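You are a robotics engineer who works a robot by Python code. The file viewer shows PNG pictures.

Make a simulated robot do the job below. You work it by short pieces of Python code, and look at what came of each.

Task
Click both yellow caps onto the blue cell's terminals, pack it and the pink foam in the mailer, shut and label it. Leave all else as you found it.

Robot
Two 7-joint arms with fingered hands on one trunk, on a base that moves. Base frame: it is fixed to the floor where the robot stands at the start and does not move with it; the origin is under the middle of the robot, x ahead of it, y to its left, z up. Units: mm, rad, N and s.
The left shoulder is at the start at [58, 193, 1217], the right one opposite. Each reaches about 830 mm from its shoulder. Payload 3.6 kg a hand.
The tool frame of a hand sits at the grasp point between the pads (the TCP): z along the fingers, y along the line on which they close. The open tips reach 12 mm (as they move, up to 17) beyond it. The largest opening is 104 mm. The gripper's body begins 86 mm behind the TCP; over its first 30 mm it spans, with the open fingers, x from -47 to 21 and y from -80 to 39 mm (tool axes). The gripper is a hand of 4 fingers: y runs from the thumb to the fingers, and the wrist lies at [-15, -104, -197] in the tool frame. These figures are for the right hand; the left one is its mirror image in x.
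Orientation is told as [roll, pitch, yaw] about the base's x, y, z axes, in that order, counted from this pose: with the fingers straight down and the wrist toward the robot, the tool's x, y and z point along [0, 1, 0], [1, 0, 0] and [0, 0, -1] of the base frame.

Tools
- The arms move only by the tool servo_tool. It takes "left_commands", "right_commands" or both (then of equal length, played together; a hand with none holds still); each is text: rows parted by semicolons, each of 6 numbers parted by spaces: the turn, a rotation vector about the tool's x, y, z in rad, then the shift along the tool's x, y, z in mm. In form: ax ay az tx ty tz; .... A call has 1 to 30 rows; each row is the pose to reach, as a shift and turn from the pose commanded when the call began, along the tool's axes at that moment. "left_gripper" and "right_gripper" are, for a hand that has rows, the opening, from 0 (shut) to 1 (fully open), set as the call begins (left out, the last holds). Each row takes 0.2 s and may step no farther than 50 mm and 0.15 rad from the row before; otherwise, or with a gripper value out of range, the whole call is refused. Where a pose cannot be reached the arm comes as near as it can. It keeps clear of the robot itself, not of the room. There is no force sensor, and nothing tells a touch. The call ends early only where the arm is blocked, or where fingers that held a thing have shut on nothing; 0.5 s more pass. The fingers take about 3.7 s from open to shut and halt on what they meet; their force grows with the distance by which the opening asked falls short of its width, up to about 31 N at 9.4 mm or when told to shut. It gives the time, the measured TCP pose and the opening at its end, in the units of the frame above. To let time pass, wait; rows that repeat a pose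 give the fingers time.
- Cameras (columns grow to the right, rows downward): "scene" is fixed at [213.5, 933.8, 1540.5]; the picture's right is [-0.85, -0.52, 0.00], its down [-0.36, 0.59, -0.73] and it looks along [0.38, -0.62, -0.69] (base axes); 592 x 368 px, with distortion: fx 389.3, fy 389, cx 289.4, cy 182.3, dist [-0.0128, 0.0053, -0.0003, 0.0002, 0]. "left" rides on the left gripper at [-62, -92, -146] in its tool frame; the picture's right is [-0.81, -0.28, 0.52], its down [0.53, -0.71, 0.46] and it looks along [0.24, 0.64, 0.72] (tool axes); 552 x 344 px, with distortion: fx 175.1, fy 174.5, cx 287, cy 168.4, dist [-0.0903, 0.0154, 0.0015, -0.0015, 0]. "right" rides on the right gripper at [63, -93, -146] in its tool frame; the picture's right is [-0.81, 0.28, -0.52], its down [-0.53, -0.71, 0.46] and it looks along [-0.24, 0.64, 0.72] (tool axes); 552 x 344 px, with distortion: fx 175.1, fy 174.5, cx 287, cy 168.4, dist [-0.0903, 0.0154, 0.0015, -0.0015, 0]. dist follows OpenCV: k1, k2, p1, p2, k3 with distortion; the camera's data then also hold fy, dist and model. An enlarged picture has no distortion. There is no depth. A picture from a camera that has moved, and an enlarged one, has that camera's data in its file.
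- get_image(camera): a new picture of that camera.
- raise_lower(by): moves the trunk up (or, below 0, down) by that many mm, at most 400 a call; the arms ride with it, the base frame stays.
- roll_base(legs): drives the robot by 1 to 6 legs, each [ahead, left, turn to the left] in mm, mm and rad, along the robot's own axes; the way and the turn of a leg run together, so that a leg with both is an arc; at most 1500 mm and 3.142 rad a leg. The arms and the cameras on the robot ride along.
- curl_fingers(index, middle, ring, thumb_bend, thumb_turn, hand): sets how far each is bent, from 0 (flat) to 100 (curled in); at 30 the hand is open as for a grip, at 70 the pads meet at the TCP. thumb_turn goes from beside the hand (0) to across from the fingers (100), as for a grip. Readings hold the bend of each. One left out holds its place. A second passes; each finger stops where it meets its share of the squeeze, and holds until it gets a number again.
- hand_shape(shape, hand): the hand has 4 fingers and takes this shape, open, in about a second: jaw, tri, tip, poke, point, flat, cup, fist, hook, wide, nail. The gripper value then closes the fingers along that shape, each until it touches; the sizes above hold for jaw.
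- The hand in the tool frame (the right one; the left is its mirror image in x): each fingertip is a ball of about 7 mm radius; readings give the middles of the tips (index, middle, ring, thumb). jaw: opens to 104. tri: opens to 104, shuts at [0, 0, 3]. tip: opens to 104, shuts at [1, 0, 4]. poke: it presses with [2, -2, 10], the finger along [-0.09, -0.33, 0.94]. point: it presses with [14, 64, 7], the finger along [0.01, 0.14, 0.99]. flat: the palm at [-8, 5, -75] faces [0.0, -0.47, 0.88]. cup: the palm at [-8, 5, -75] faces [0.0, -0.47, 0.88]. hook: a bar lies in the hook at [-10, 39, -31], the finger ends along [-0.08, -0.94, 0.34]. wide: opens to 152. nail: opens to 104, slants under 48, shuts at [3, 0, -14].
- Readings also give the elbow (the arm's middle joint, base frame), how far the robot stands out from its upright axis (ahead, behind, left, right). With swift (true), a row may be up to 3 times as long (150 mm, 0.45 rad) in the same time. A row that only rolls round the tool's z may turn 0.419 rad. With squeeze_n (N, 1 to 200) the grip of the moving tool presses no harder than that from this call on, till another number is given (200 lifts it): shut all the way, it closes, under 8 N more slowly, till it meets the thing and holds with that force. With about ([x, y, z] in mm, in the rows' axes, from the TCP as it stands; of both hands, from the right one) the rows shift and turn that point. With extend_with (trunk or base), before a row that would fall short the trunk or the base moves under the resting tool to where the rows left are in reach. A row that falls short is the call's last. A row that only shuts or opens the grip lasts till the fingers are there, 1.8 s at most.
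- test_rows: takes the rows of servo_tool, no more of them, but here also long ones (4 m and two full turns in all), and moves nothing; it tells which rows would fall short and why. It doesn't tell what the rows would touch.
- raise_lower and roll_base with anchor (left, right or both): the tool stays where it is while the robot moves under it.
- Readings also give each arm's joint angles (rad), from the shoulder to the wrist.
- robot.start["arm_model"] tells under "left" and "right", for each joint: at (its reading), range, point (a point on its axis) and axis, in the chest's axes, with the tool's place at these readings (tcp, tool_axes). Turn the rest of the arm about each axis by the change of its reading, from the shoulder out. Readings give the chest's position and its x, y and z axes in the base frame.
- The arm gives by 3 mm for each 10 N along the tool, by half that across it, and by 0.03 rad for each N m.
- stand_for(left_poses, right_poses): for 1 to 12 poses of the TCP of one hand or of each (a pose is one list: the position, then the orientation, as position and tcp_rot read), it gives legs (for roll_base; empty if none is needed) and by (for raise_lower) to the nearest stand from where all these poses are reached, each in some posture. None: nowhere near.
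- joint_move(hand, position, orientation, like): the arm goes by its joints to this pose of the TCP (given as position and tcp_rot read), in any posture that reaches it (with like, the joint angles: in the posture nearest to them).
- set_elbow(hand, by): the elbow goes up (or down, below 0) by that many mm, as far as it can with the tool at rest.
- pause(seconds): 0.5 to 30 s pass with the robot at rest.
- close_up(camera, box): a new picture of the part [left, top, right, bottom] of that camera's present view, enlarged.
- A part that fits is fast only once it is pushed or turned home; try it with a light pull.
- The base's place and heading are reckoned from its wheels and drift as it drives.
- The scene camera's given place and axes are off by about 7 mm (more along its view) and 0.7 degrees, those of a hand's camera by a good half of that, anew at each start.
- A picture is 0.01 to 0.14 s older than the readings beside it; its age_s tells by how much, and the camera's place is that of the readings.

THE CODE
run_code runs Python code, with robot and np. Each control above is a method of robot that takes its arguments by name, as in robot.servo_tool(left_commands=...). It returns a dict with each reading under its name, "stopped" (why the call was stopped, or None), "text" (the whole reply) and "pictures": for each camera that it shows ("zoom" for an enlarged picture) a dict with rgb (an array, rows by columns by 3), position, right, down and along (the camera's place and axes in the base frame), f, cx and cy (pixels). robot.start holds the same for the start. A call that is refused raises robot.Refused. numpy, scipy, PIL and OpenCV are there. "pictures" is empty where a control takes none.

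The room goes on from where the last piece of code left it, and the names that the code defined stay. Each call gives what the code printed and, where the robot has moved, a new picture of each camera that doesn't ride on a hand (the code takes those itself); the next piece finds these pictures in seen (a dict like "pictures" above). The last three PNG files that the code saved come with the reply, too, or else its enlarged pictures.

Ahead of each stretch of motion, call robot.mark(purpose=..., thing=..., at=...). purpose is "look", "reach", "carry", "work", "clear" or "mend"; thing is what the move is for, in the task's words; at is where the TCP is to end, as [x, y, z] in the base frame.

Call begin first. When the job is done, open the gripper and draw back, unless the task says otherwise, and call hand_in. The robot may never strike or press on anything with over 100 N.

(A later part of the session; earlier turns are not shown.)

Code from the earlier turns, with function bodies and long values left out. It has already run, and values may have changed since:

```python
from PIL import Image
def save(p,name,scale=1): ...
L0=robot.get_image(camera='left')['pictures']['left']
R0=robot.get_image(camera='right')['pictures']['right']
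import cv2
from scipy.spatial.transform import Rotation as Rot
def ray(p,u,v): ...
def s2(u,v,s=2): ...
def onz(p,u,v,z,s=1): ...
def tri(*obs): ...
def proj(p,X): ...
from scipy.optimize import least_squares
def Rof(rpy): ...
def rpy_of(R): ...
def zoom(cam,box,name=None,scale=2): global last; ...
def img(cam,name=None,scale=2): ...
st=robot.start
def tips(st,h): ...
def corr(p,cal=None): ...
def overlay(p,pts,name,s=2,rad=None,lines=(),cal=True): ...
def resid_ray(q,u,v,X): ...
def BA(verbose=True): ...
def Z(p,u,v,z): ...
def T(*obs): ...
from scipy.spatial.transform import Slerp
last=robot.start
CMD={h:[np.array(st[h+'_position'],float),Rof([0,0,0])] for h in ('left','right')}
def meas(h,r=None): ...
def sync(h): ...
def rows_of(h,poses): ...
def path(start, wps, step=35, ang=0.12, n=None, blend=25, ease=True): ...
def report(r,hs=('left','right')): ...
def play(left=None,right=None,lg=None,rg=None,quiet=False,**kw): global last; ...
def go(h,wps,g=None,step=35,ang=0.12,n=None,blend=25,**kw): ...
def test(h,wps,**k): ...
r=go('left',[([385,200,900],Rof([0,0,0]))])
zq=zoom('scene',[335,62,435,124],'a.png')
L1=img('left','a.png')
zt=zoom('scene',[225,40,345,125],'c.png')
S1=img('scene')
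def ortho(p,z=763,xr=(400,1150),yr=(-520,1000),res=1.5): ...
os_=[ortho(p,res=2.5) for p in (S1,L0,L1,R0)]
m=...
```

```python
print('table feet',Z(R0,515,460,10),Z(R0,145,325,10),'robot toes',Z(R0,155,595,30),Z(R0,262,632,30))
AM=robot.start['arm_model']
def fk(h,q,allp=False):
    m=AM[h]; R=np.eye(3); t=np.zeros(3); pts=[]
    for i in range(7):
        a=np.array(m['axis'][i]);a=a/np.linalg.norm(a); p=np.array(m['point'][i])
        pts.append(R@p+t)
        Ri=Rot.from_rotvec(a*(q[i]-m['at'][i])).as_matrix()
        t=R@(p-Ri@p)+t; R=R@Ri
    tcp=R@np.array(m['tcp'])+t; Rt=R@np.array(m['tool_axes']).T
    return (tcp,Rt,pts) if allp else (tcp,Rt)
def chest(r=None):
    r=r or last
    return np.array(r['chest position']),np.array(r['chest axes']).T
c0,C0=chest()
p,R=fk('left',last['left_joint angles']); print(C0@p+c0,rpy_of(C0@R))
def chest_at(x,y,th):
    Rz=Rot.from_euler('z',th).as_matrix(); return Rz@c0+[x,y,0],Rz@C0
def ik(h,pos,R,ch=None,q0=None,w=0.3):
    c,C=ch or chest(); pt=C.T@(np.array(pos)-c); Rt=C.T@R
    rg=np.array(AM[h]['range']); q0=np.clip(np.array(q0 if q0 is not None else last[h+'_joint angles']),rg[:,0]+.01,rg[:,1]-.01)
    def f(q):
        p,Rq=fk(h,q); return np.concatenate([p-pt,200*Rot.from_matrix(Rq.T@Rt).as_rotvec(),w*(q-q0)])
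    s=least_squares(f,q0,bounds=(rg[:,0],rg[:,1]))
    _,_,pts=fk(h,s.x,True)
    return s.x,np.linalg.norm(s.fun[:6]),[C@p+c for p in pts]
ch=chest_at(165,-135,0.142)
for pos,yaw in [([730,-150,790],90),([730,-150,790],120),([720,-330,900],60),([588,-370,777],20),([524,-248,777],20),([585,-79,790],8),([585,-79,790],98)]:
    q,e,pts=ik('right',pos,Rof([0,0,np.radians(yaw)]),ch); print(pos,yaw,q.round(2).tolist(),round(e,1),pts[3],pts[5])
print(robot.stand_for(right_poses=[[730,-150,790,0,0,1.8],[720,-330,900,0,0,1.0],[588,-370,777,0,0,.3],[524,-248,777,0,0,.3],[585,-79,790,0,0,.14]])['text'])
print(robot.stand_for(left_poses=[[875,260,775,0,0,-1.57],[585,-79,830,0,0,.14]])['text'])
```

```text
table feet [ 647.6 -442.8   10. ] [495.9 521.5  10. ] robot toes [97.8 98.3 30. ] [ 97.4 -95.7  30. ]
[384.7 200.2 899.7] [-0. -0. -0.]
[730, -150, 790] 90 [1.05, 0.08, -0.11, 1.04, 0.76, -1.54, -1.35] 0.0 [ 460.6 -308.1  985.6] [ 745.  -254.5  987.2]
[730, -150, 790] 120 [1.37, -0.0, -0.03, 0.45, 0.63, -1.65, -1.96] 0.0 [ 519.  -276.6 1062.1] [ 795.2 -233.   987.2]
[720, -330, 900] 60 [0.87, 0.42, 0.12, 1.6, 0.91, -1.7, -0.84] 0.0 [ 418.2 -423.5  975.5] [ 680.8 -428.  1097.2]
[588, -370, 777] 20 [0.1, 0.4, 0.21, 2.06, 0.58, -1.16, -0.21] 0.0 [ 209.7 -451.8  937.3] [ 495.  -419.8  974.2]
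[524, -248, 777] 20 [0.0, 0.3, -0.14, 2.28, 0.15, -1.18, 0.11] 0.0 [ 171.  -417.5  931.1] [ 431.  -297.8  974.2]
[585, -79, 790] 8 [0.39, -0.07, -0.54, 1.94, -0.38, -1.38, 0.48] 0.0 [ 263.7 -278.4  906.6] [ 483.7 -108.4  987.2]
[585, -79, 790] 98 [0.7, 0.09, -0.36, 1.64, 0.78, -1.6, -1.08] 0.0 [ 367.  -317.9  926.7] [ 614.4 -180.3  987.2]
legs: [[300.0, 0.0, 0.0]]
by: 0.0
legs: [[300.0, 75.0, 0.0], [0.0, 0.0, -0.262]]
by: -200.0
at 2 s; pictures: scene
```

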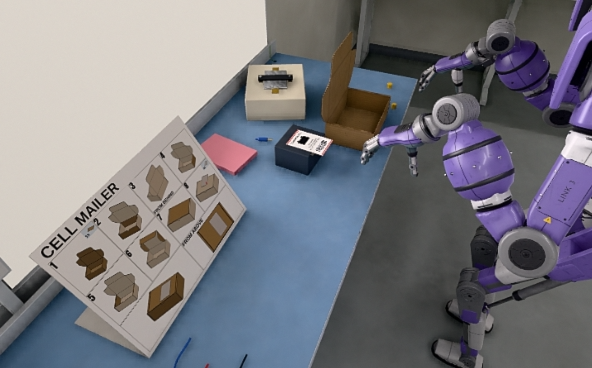

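```python
def base_to(x,y,th,**kw):
    global last
    x0,y0,t0=last['robot x, y, heading']; dt=th-t0
    d=np.array([x-x0,y-y0]); a=t0+dt/2; k=1 if abs(dt)<1e-4 else (dt/2)/np.sin(dt/2)
    leg=[k*(d[0]*np.cos(a)+d[1]*np.sin(a)),k*(-d[0]*np.sin(a)+d[1]*np.cos(a)),dt]
    r=robot.roll_base(legs=[[float(v) for v in leg]],**kw); last=r; sync('left'); sync('right')
    print(leg,r['robot x, y, heading']); report(r); return r
robot.mark(purpose='reach',thing='blue cell',at=[573,-270,895])
r=base_to(175,-135,0.142)
R1=img('right','a.png'); L2=img('left','b.png')
```

```text
[np.float64(164.5205359270949), np.float64(-148.31715046172442), 0.146] [172.3, -132.4, 0.155]
t 3.9 stopped: None
left [525.6 120.5 900.2] [-0.001, 0.0, 0.145] err [0. 0. 0.] rot err [0.0, 0.0, 0.0] gap 103.9 jaw
right [ 571.7 -266.9  894.9] [0.001, -0.001, 0.146] err [0. 0. 0.] rot err [0.0, 0.0, 0.0] gap 104.0 jaw
at 4 s; pictures: scene, a.png, b.png
```

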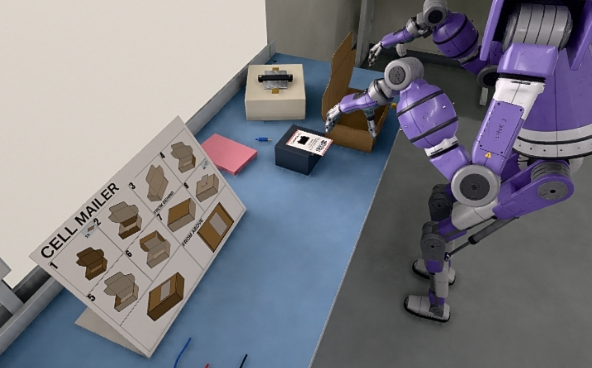

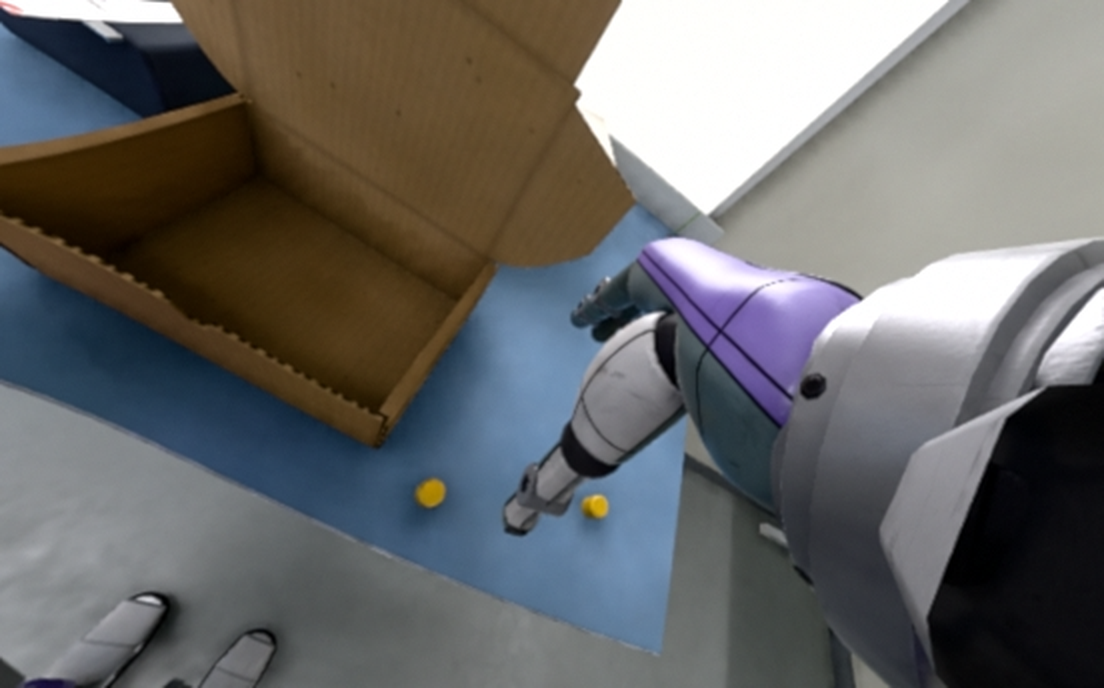

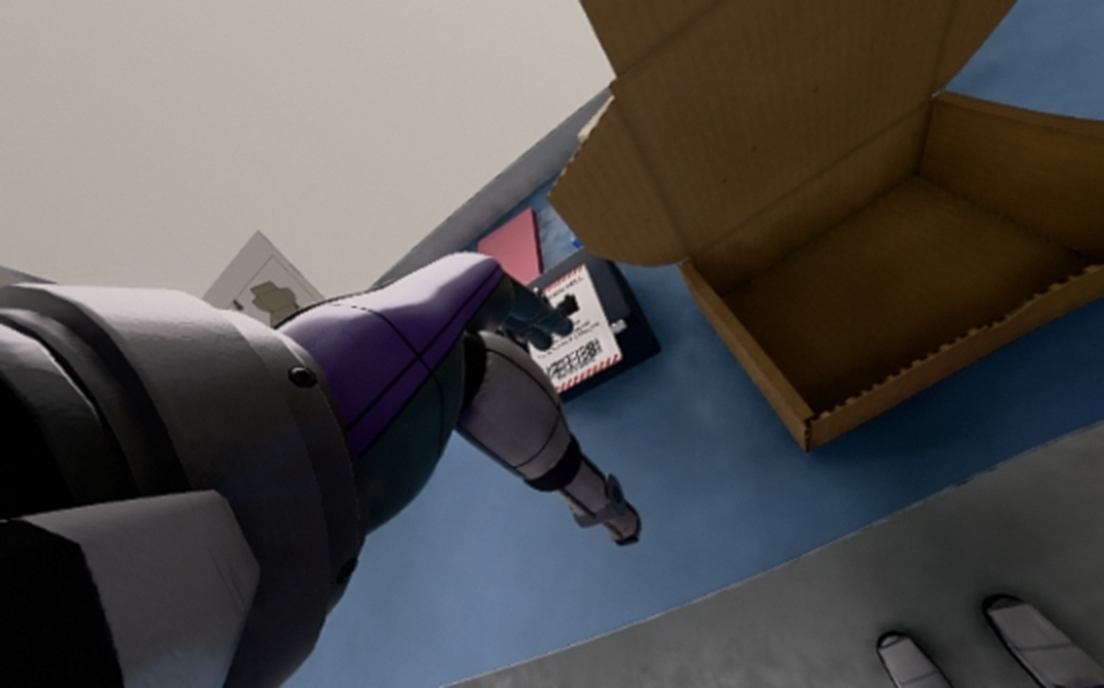

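```python
def zat(cam,P,half,name=None,base=None):
    base=base or img(cam)
    u,v=proj(corr(base),P)[0]; H,W=base['rgb'].shape[:2]; hw=half*W/H
    u=np.clip(u,hw,W-hw); v=np.clip(v,half,H-half)
    return zoom(cam,[u-hw,v-half,u+hw,v+half],name)
r1a=zoom('right',[165,190,325,285],'a.png')
r1b=zoom('right',[190,35,350,150],'b.png')
r1c=zoom('right',[0,0,160,100])
l2a=zoom('left',[265,110,445,232])
l2b=zoom('left',[250,25,430,145])
l2c=zoom('left',[420,10,552,100])
Rl=Rof([0,0,np.radians(75)])
test('right',[([640,-335,895],Rof([0,0,np.radians(40)])),([735,-340,895],Rl)])
robot.mark(purpose='reach',thing='blue cell',at=[735,-340,895])
go('right',[([630,-335,895],Rof([0,0,np.radians(35)])),([735,-340,895],Rl)])
R2=img('right','c.png')
```

```text
every row is in reach
right fingertips at the last pose, as now bent (base frame): [[745.0, -282.0, 892.0], [762.0, -285.0, 891.0], [778.0, -290.0, 895.0], [720.0, -396.0, 893.0]]
t 6.5 stopped: None
right [ 737.2 -337.7  895.4] [0.006, 0.0, 1.308] err [2.2 2.3 0.4] rot err [0.002, 0.006, -0.001] gap 104.0 jaw
at 6 s; pictures: scene, a.png, b.png, c.png
```

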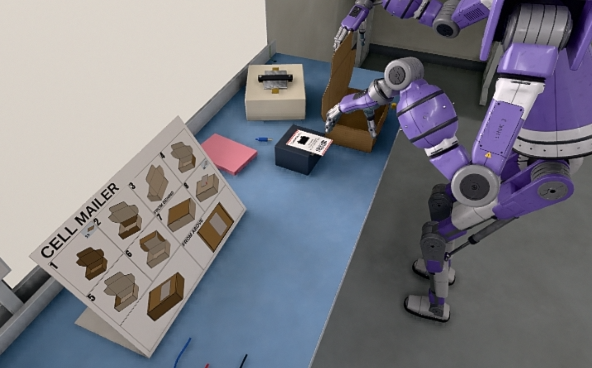

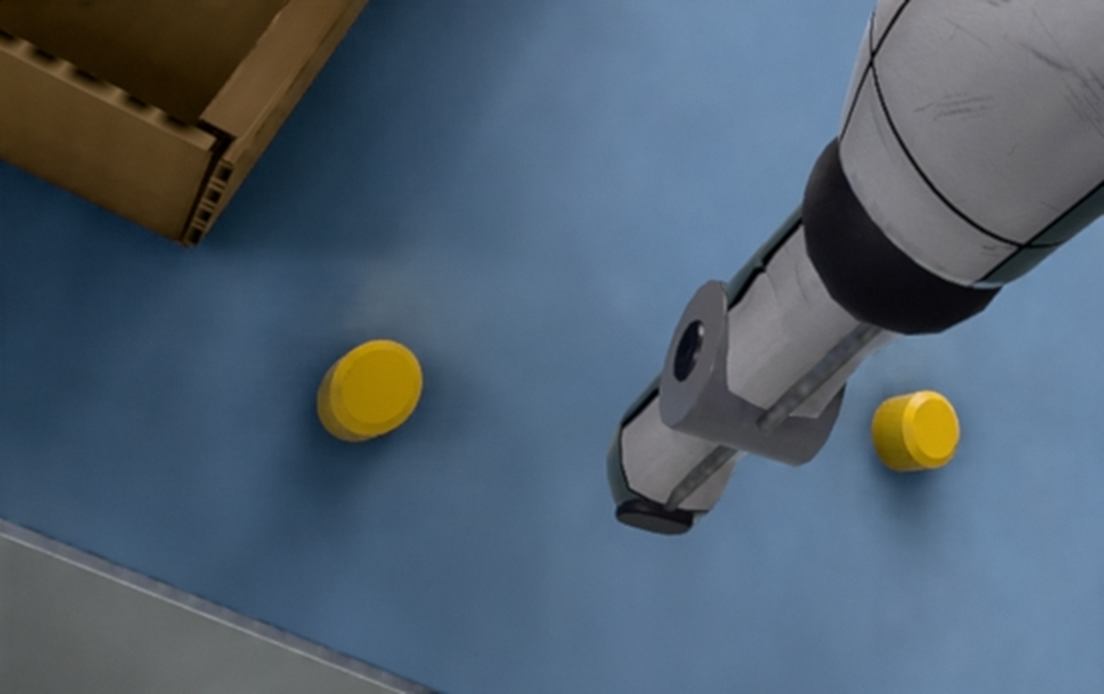

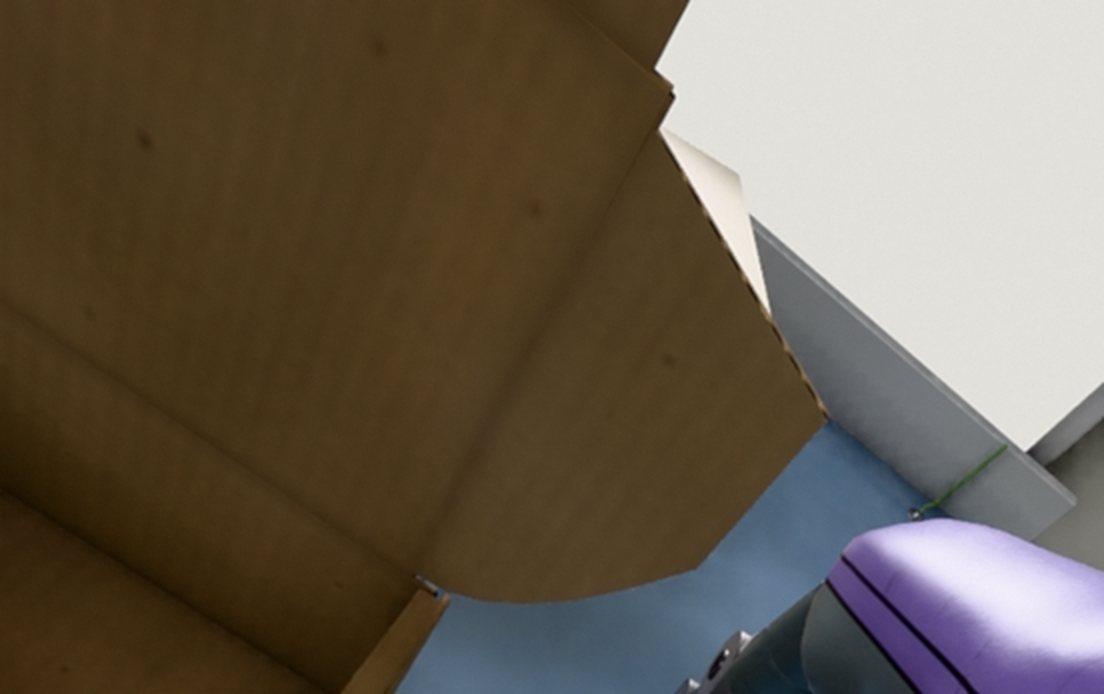

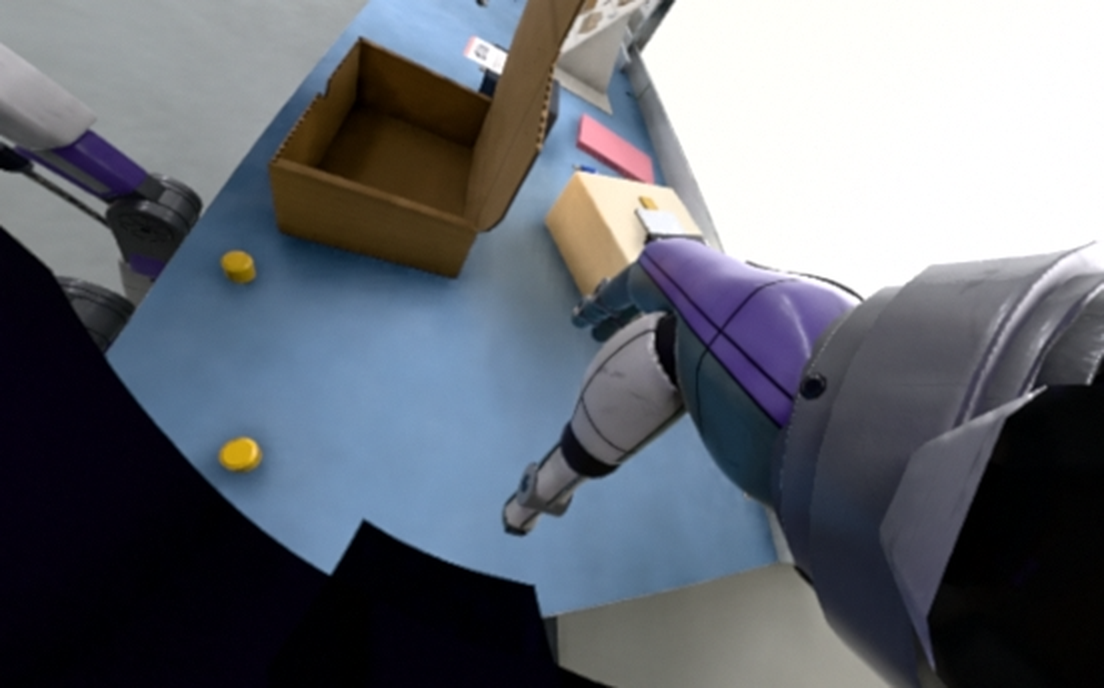

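```python
r2a=zoom('right',[180,0,370,110],'a.png')
r2b=zoom('right',[90,60,290,250],'b.png')
os2=[ortho(p,res=2.5) for p in (R1,R2)]
for o in os2:
    o=o.astype(int); m|=(o[...,2]>o[...,0]+22)&(o[...,1]>o[...,0]+8)&(o[...,2]>55)
Image.fromarray(np.vstack([np.hstack(os2),np.repeat(np.repeat((m*255).astype(np.uint8),2,0),2,1)[...,None].repeat(3,2)])).save('c.png')
```

```text
at 6 s; pictures: a.png, b.png, c.png
```

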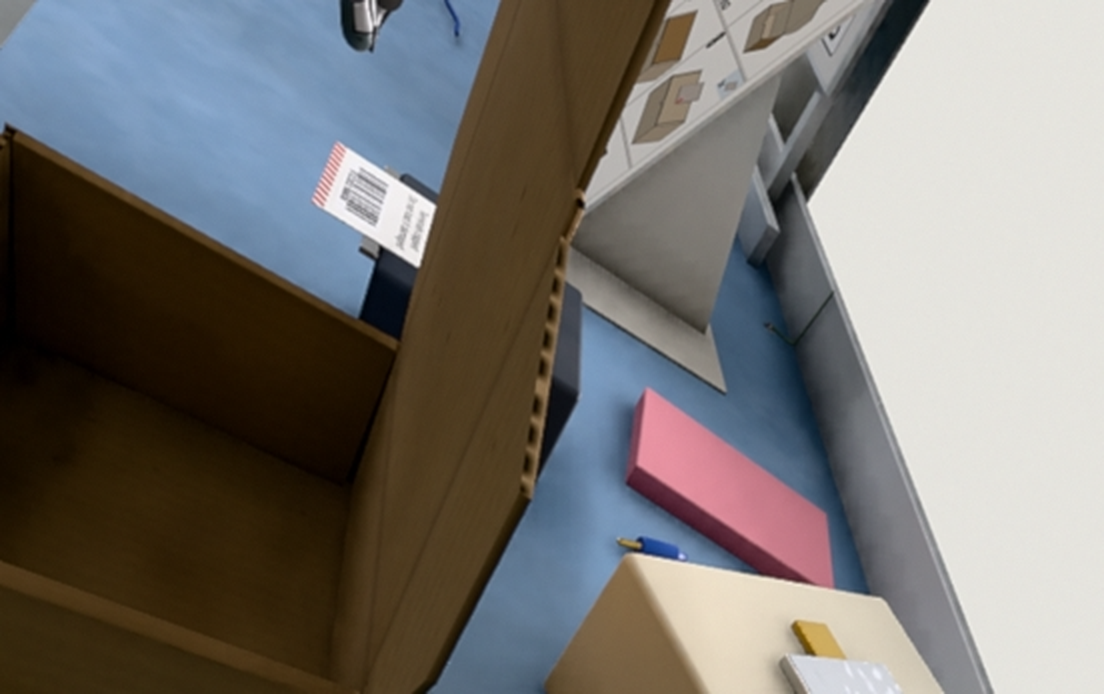

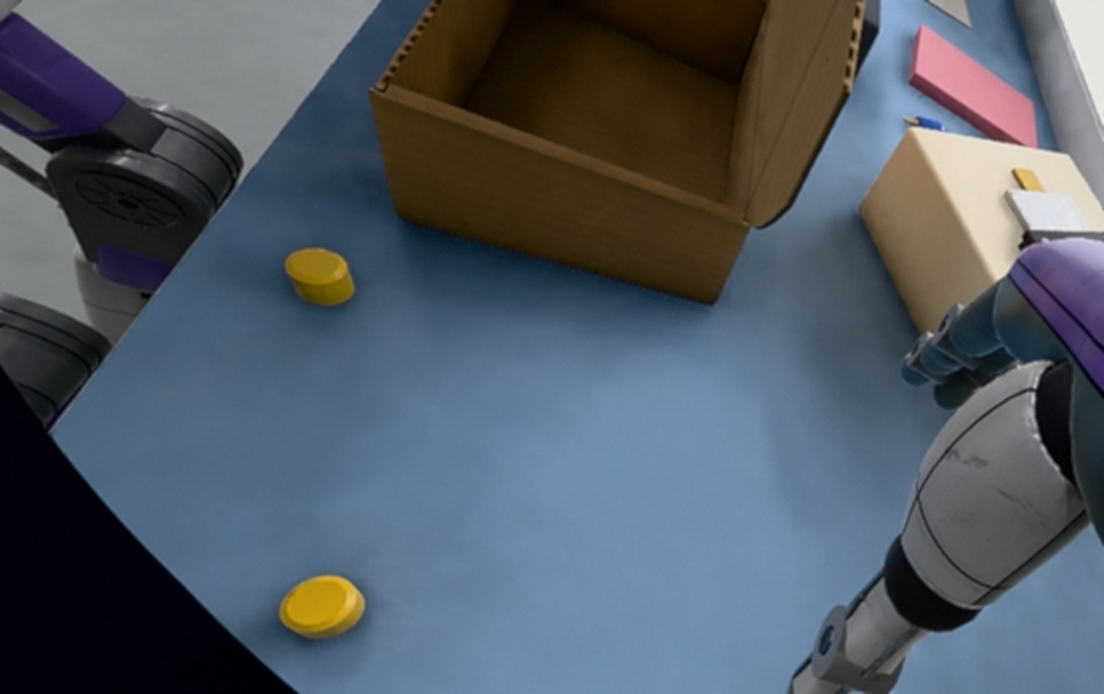

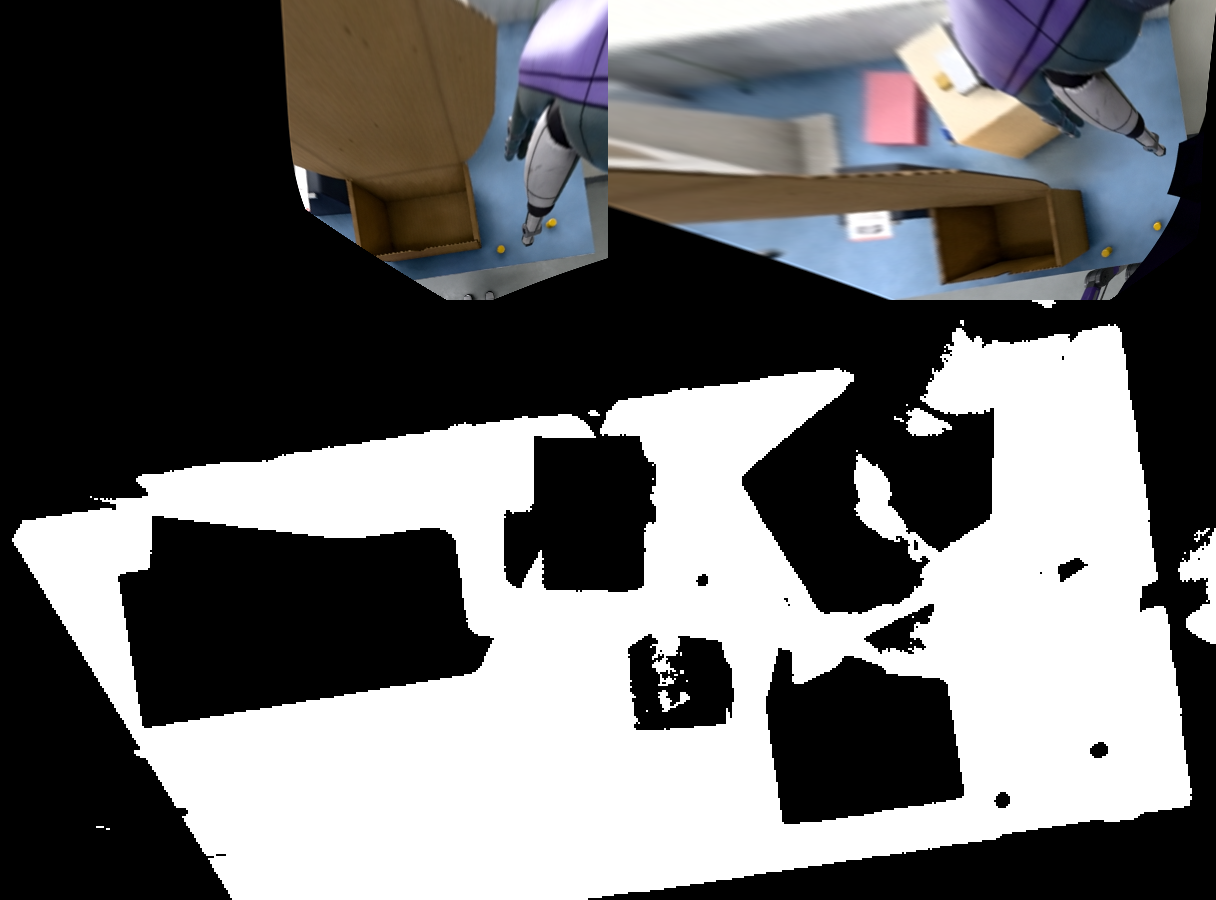

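```python
zoom('scene',[330,0,520,115],'a.png')
zoom('scene',[0,240,200,368],'b.png')
zoom('scene',[0,0,592,368],'c.png')
print(Z(zt,746,211,873),Z(zt,273,220,873),Z(zt,775,517,873),Z(zt,240,530,873))
```

```text
[ 857.5 -182.6  873. ] [1019.8  -80.2  873. ] [732.8  10.2 873. ] [893.3 113.8 873. ]
at 6 s; pictures: a.png, b.png, c.png
```

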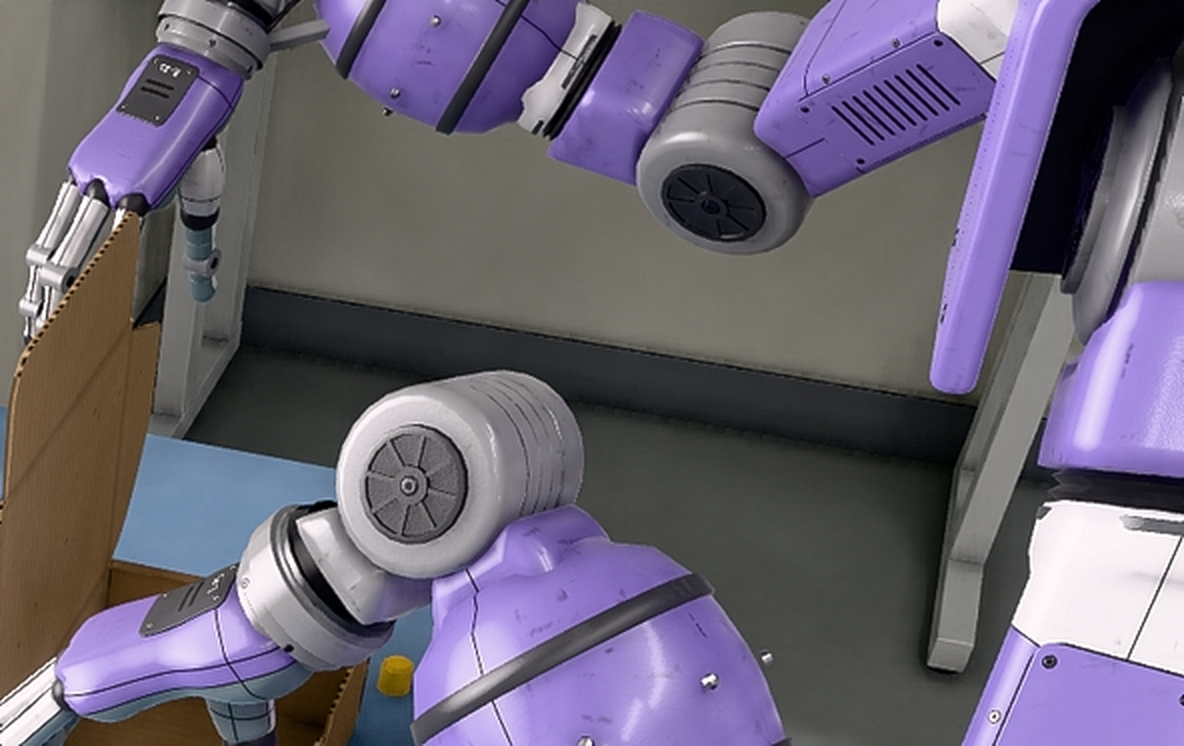

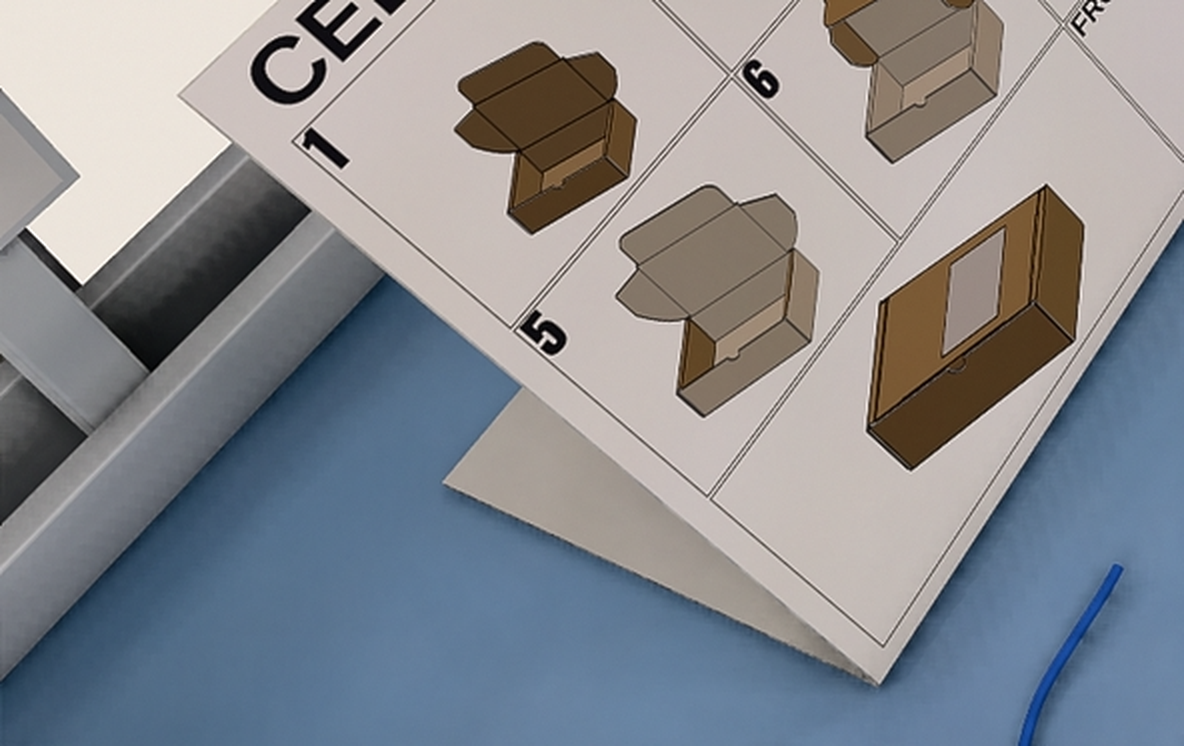

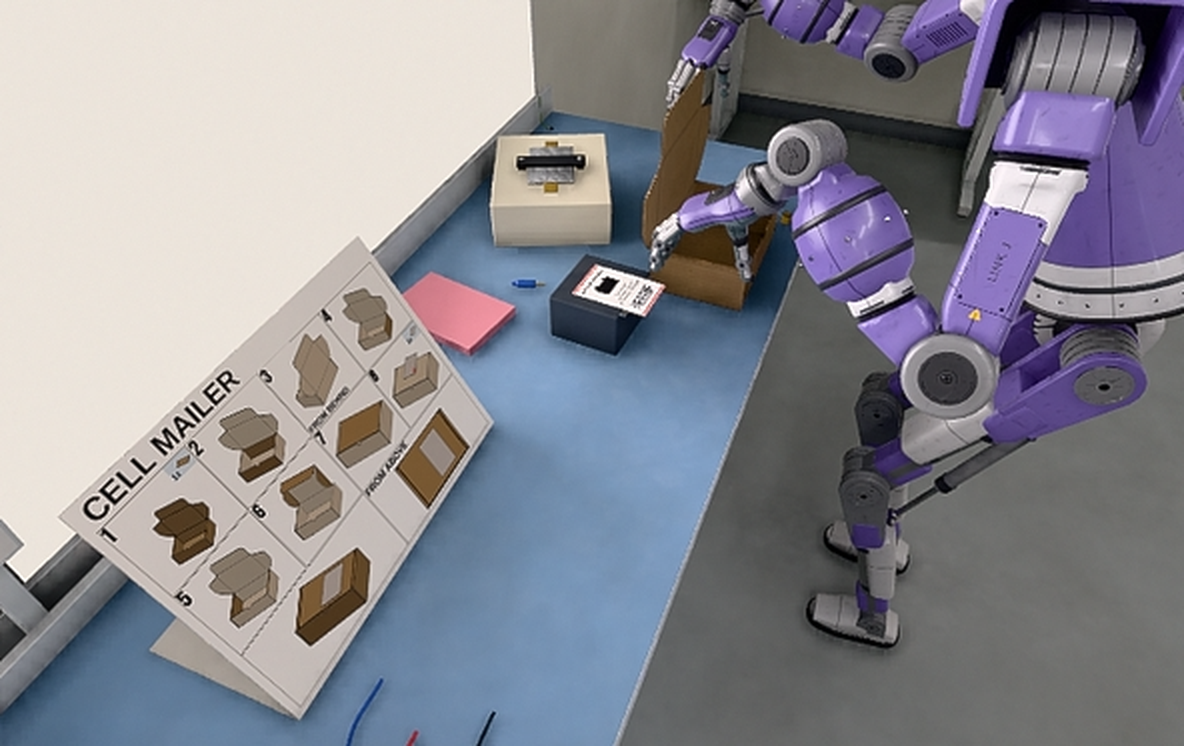

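```python
for z in (835,840,845): print(z,Z(zt,746,211,z),Z(zt,273,220,z),Z(zt,775,517,z),Z(zt,240,530,z))
r2c=zoom('right',[95,110,155,150]); r2d=zoom('right',[90,207,150,247])
robot.mark(purpose='look',thing='blue cell',at=[765,-400,900])
go('right',[([765,-400,900],Rof([0,0,np.radians(25)]))])
R3=img('right','a.png')
```

```text
835 [ 894.7 -246.8  835. ] [1066.3 -138.5  835. ] [762.8 -42.9 835. ] [932.5  66.7 835. ]
840 [ 889.8 -238.4  840. ] [1060.2 -130.8  840. ] [758.9 -35.9 840. ] [927.4  72.9 840. ]
845 [ 884.9 -229.9  845. ] [1054.1 -123.1  845. ] [754.9 -28.9 845. ] [922.2  79.1 845. ]
t 8.7 stopped: None
right [ 766.6 -399.1  900.8] [0.005, 0.001, 0.435] err [1.6 0.9 0.8] rot err [0.004, 0.003, -0.001] gap 104.0 jaw
at 9 s; pictures: scene, a.png
```

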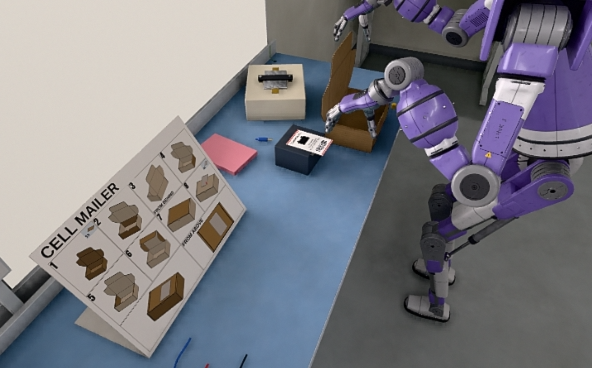

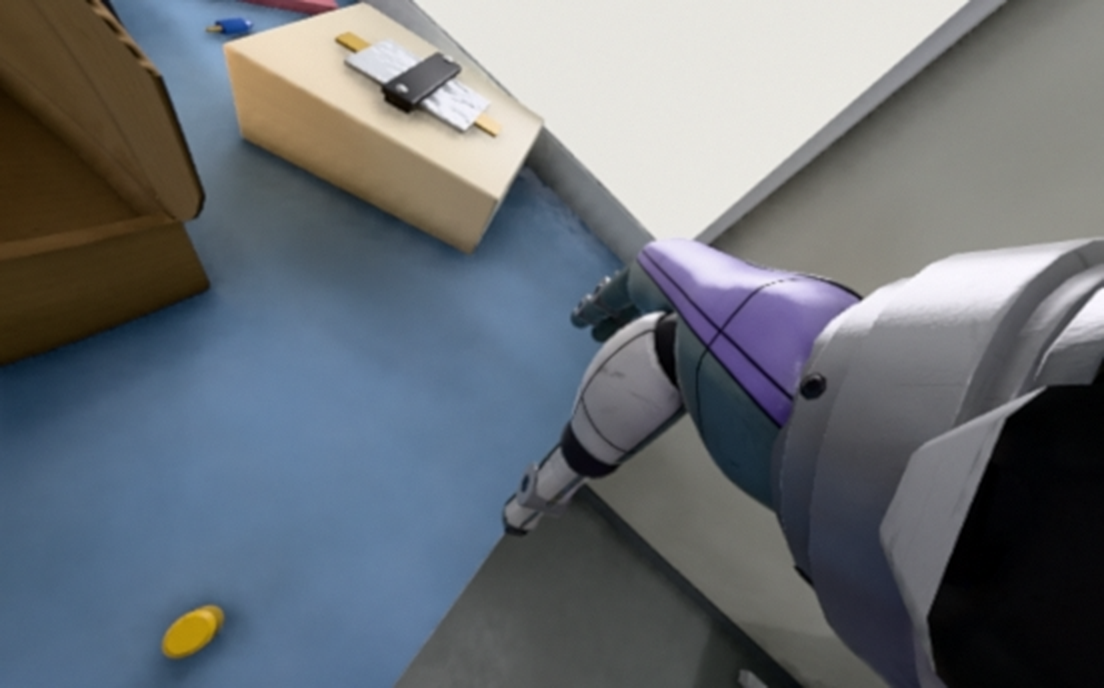

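```python
r3a=zoom('right',[60,285,140,344]); r3b=zoom('right',[0,60,200,190])
print(onz(corr(S1),481,104,0),onz(corr(S1),361,68,0))
wl=[([500,310,950],Rof([0,0,np.radians(70)]))]; wr=[([600,-500,950],Rof([0,0,np.radians(-75)]))]
test('left',wl); test('right',wr)
def go2(wl,wr,lg=None,rg=None,step=35,ang=0.12,blend=25,**kw):
    n=max(len(path(CMD['left'],wl,step,ang)),len(path(CMD['right'],wr,step,ang)))
    return play(left=path(CMD['left'],wl,step,ang,n,blend),right=path(CMD['right'],wr,step,ang,n,blend),lg=lg,rg=rg,**kw)
robot.mark(purpose='look',thing='blue cell',at=[600,-500,950])
go2(wl,wr,ang=0.14)
L4=img('left','a.png'); R4=img('right','b.png')
```

```text
[  319.1 -1777.4     0. ] [ 1267.2 -1835.4     0. ]
every row is in reach
left fingertips at the last pose, as now bent (base frame): [[525.0, 363.0, 947.0], [509.0, 369.0, 946.0], [493.0, 376.0, 950.0], [479.0, 255.0, 948.0]]
every row is in reach
right fingertips at the last pose, as now bent (base frame): [[622.0, -554.0, 948.0], [606.0, -559.0, 947.0], [589.0, -564.0, 951.0], [586.0, -442.0, 949.0]]
t 12.0 stopped: None
left [498.1 310.3 948.8] [0.002, -0.003, 1.23] err [-1.9  0.3 -1.2] rot err [0.003, 0.001, 0.008] gap 103.9 jaw
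right [ 600.8 -499.7  951.4] [0.002, 0.005, -1.31] err [0.8 0.3 1.4] rot err [0.005, -0.001, -0.001] gap 104.0 jaw
at 12 s; pictures: scene, a.png, b.png
```

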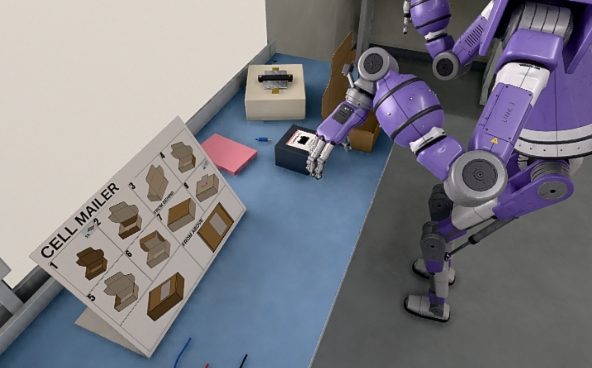

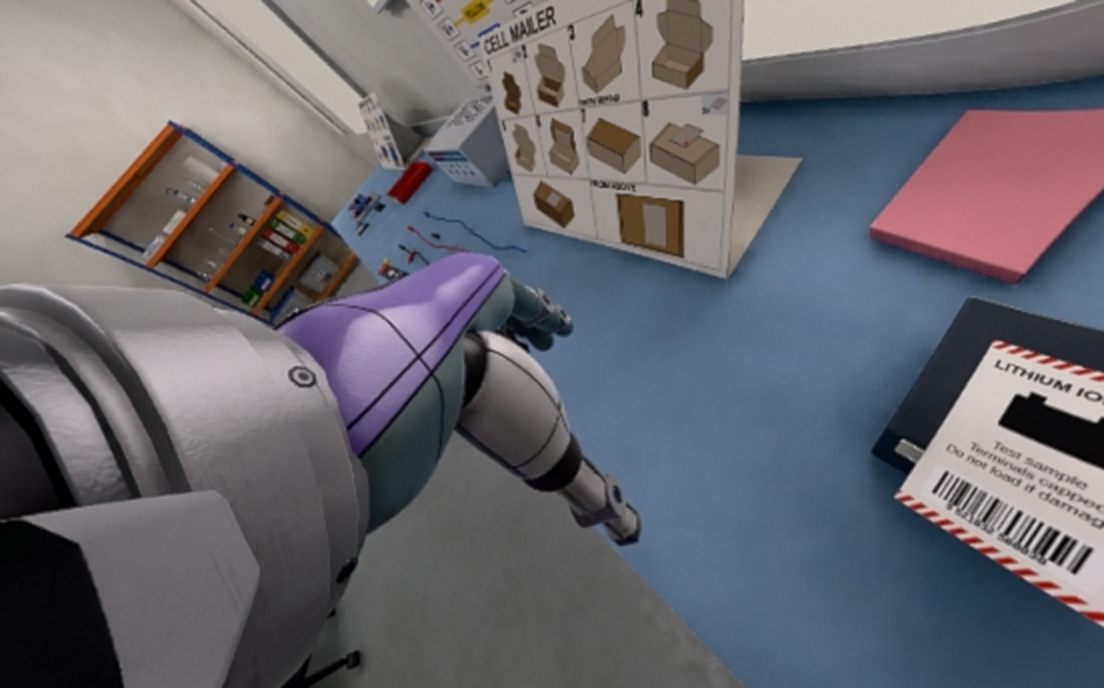

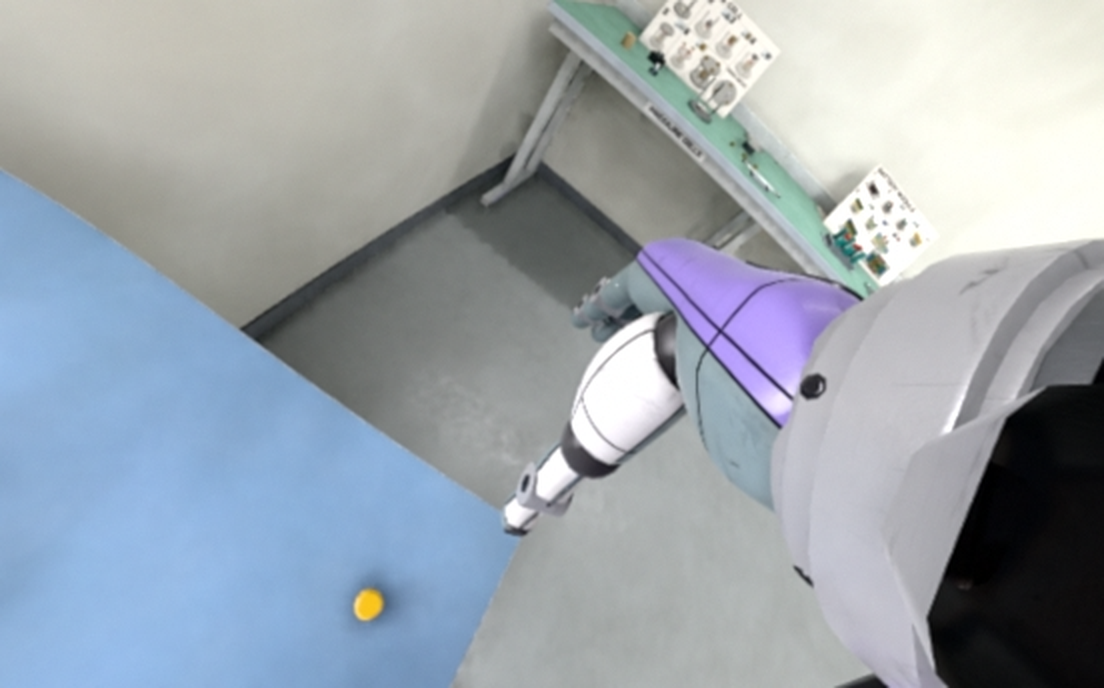

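```python
l4a=zoom('left',[155,70,275,145],'a.png')
r4a=zoom('right',[270,0,400,90],'b.png')
r4b=zoom('right',[350,65,480,155],'c.png')
```

```text
at 12 s; pictures: a.png, b.png, c.png
```

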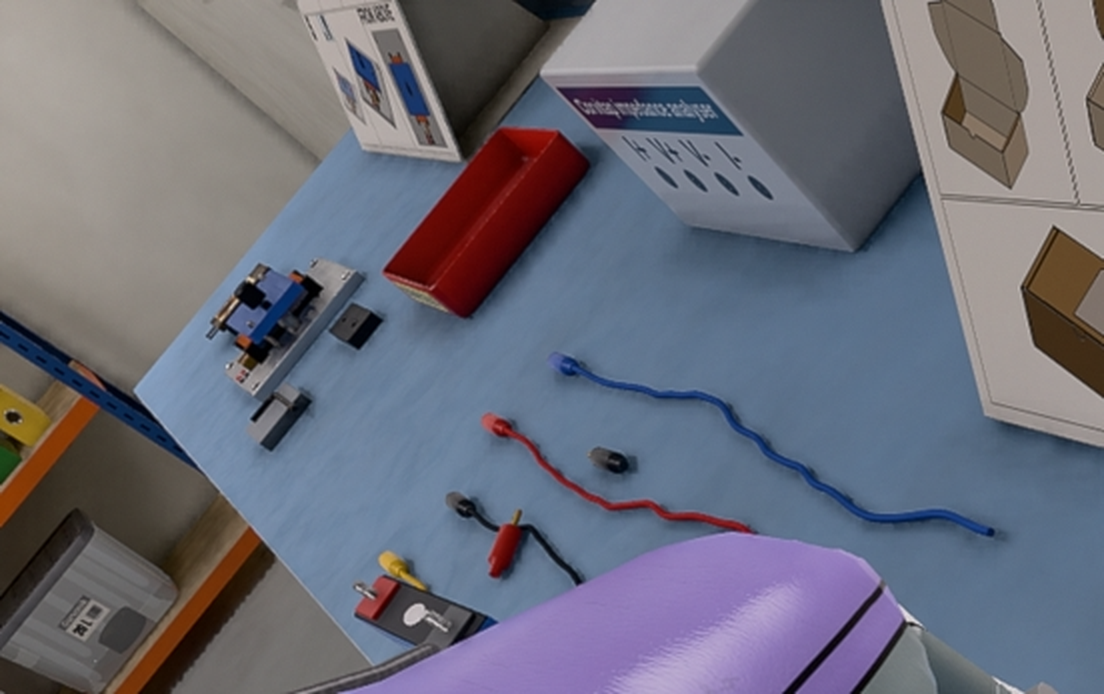

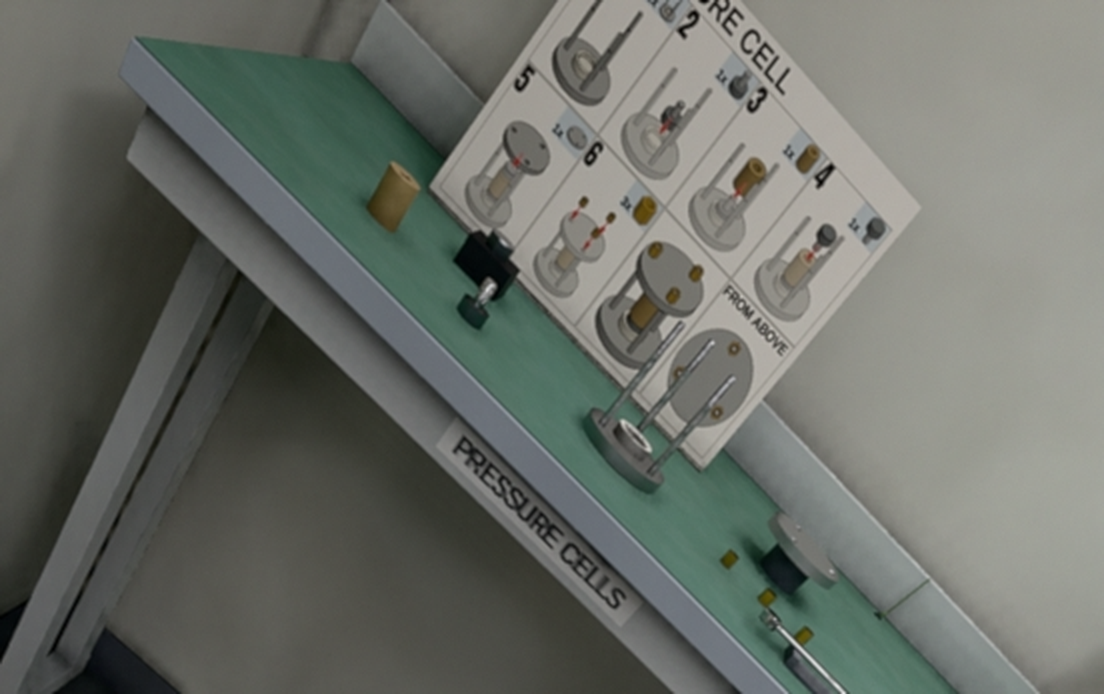

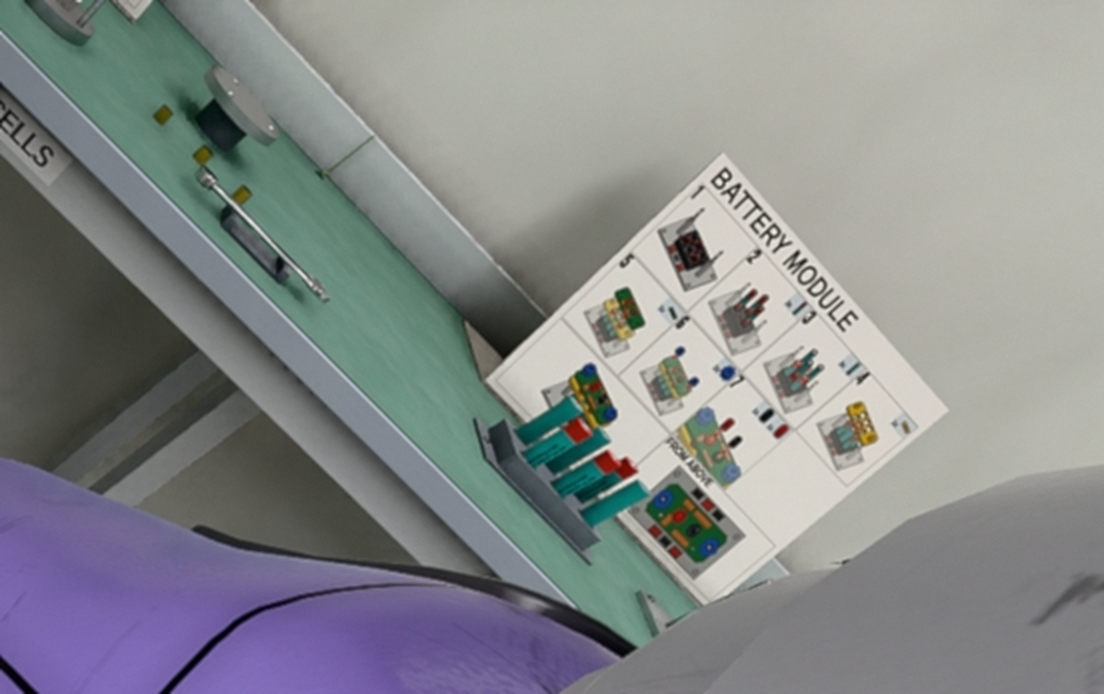

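```python
l4b=zoom('left',[180,120,225,148],'a.png')
l4c=zoom('left',[162,92,207,120],'b.png')
l4d=zoom('left',[170,0,270,90],'c.png')
l4e=zoom('left',[420,40,552,160]); l4f=zoom('left',[420,140,552,320])
for z in (763,800,830): print(Z(l4a,415,612,z),Z(l4a,275,305,z))
print(Z(l4a,135,388,763),Z(l4a,372,665,763))
```

```text
[ 313.1 1210.3  763. ] [ 313.3 2151.1  763. ]
[ 336.7 1099.9  800. ] [ 336.9 1937.4  800. ]
[ 355.8 1010.4  830. ] [ 356.  1764.1  830. ]
[  93.3 2445.3  763. ] [ 269.7 1205.2  763. ]
at 12 s; pictures: a.png, b.png, c.png
```

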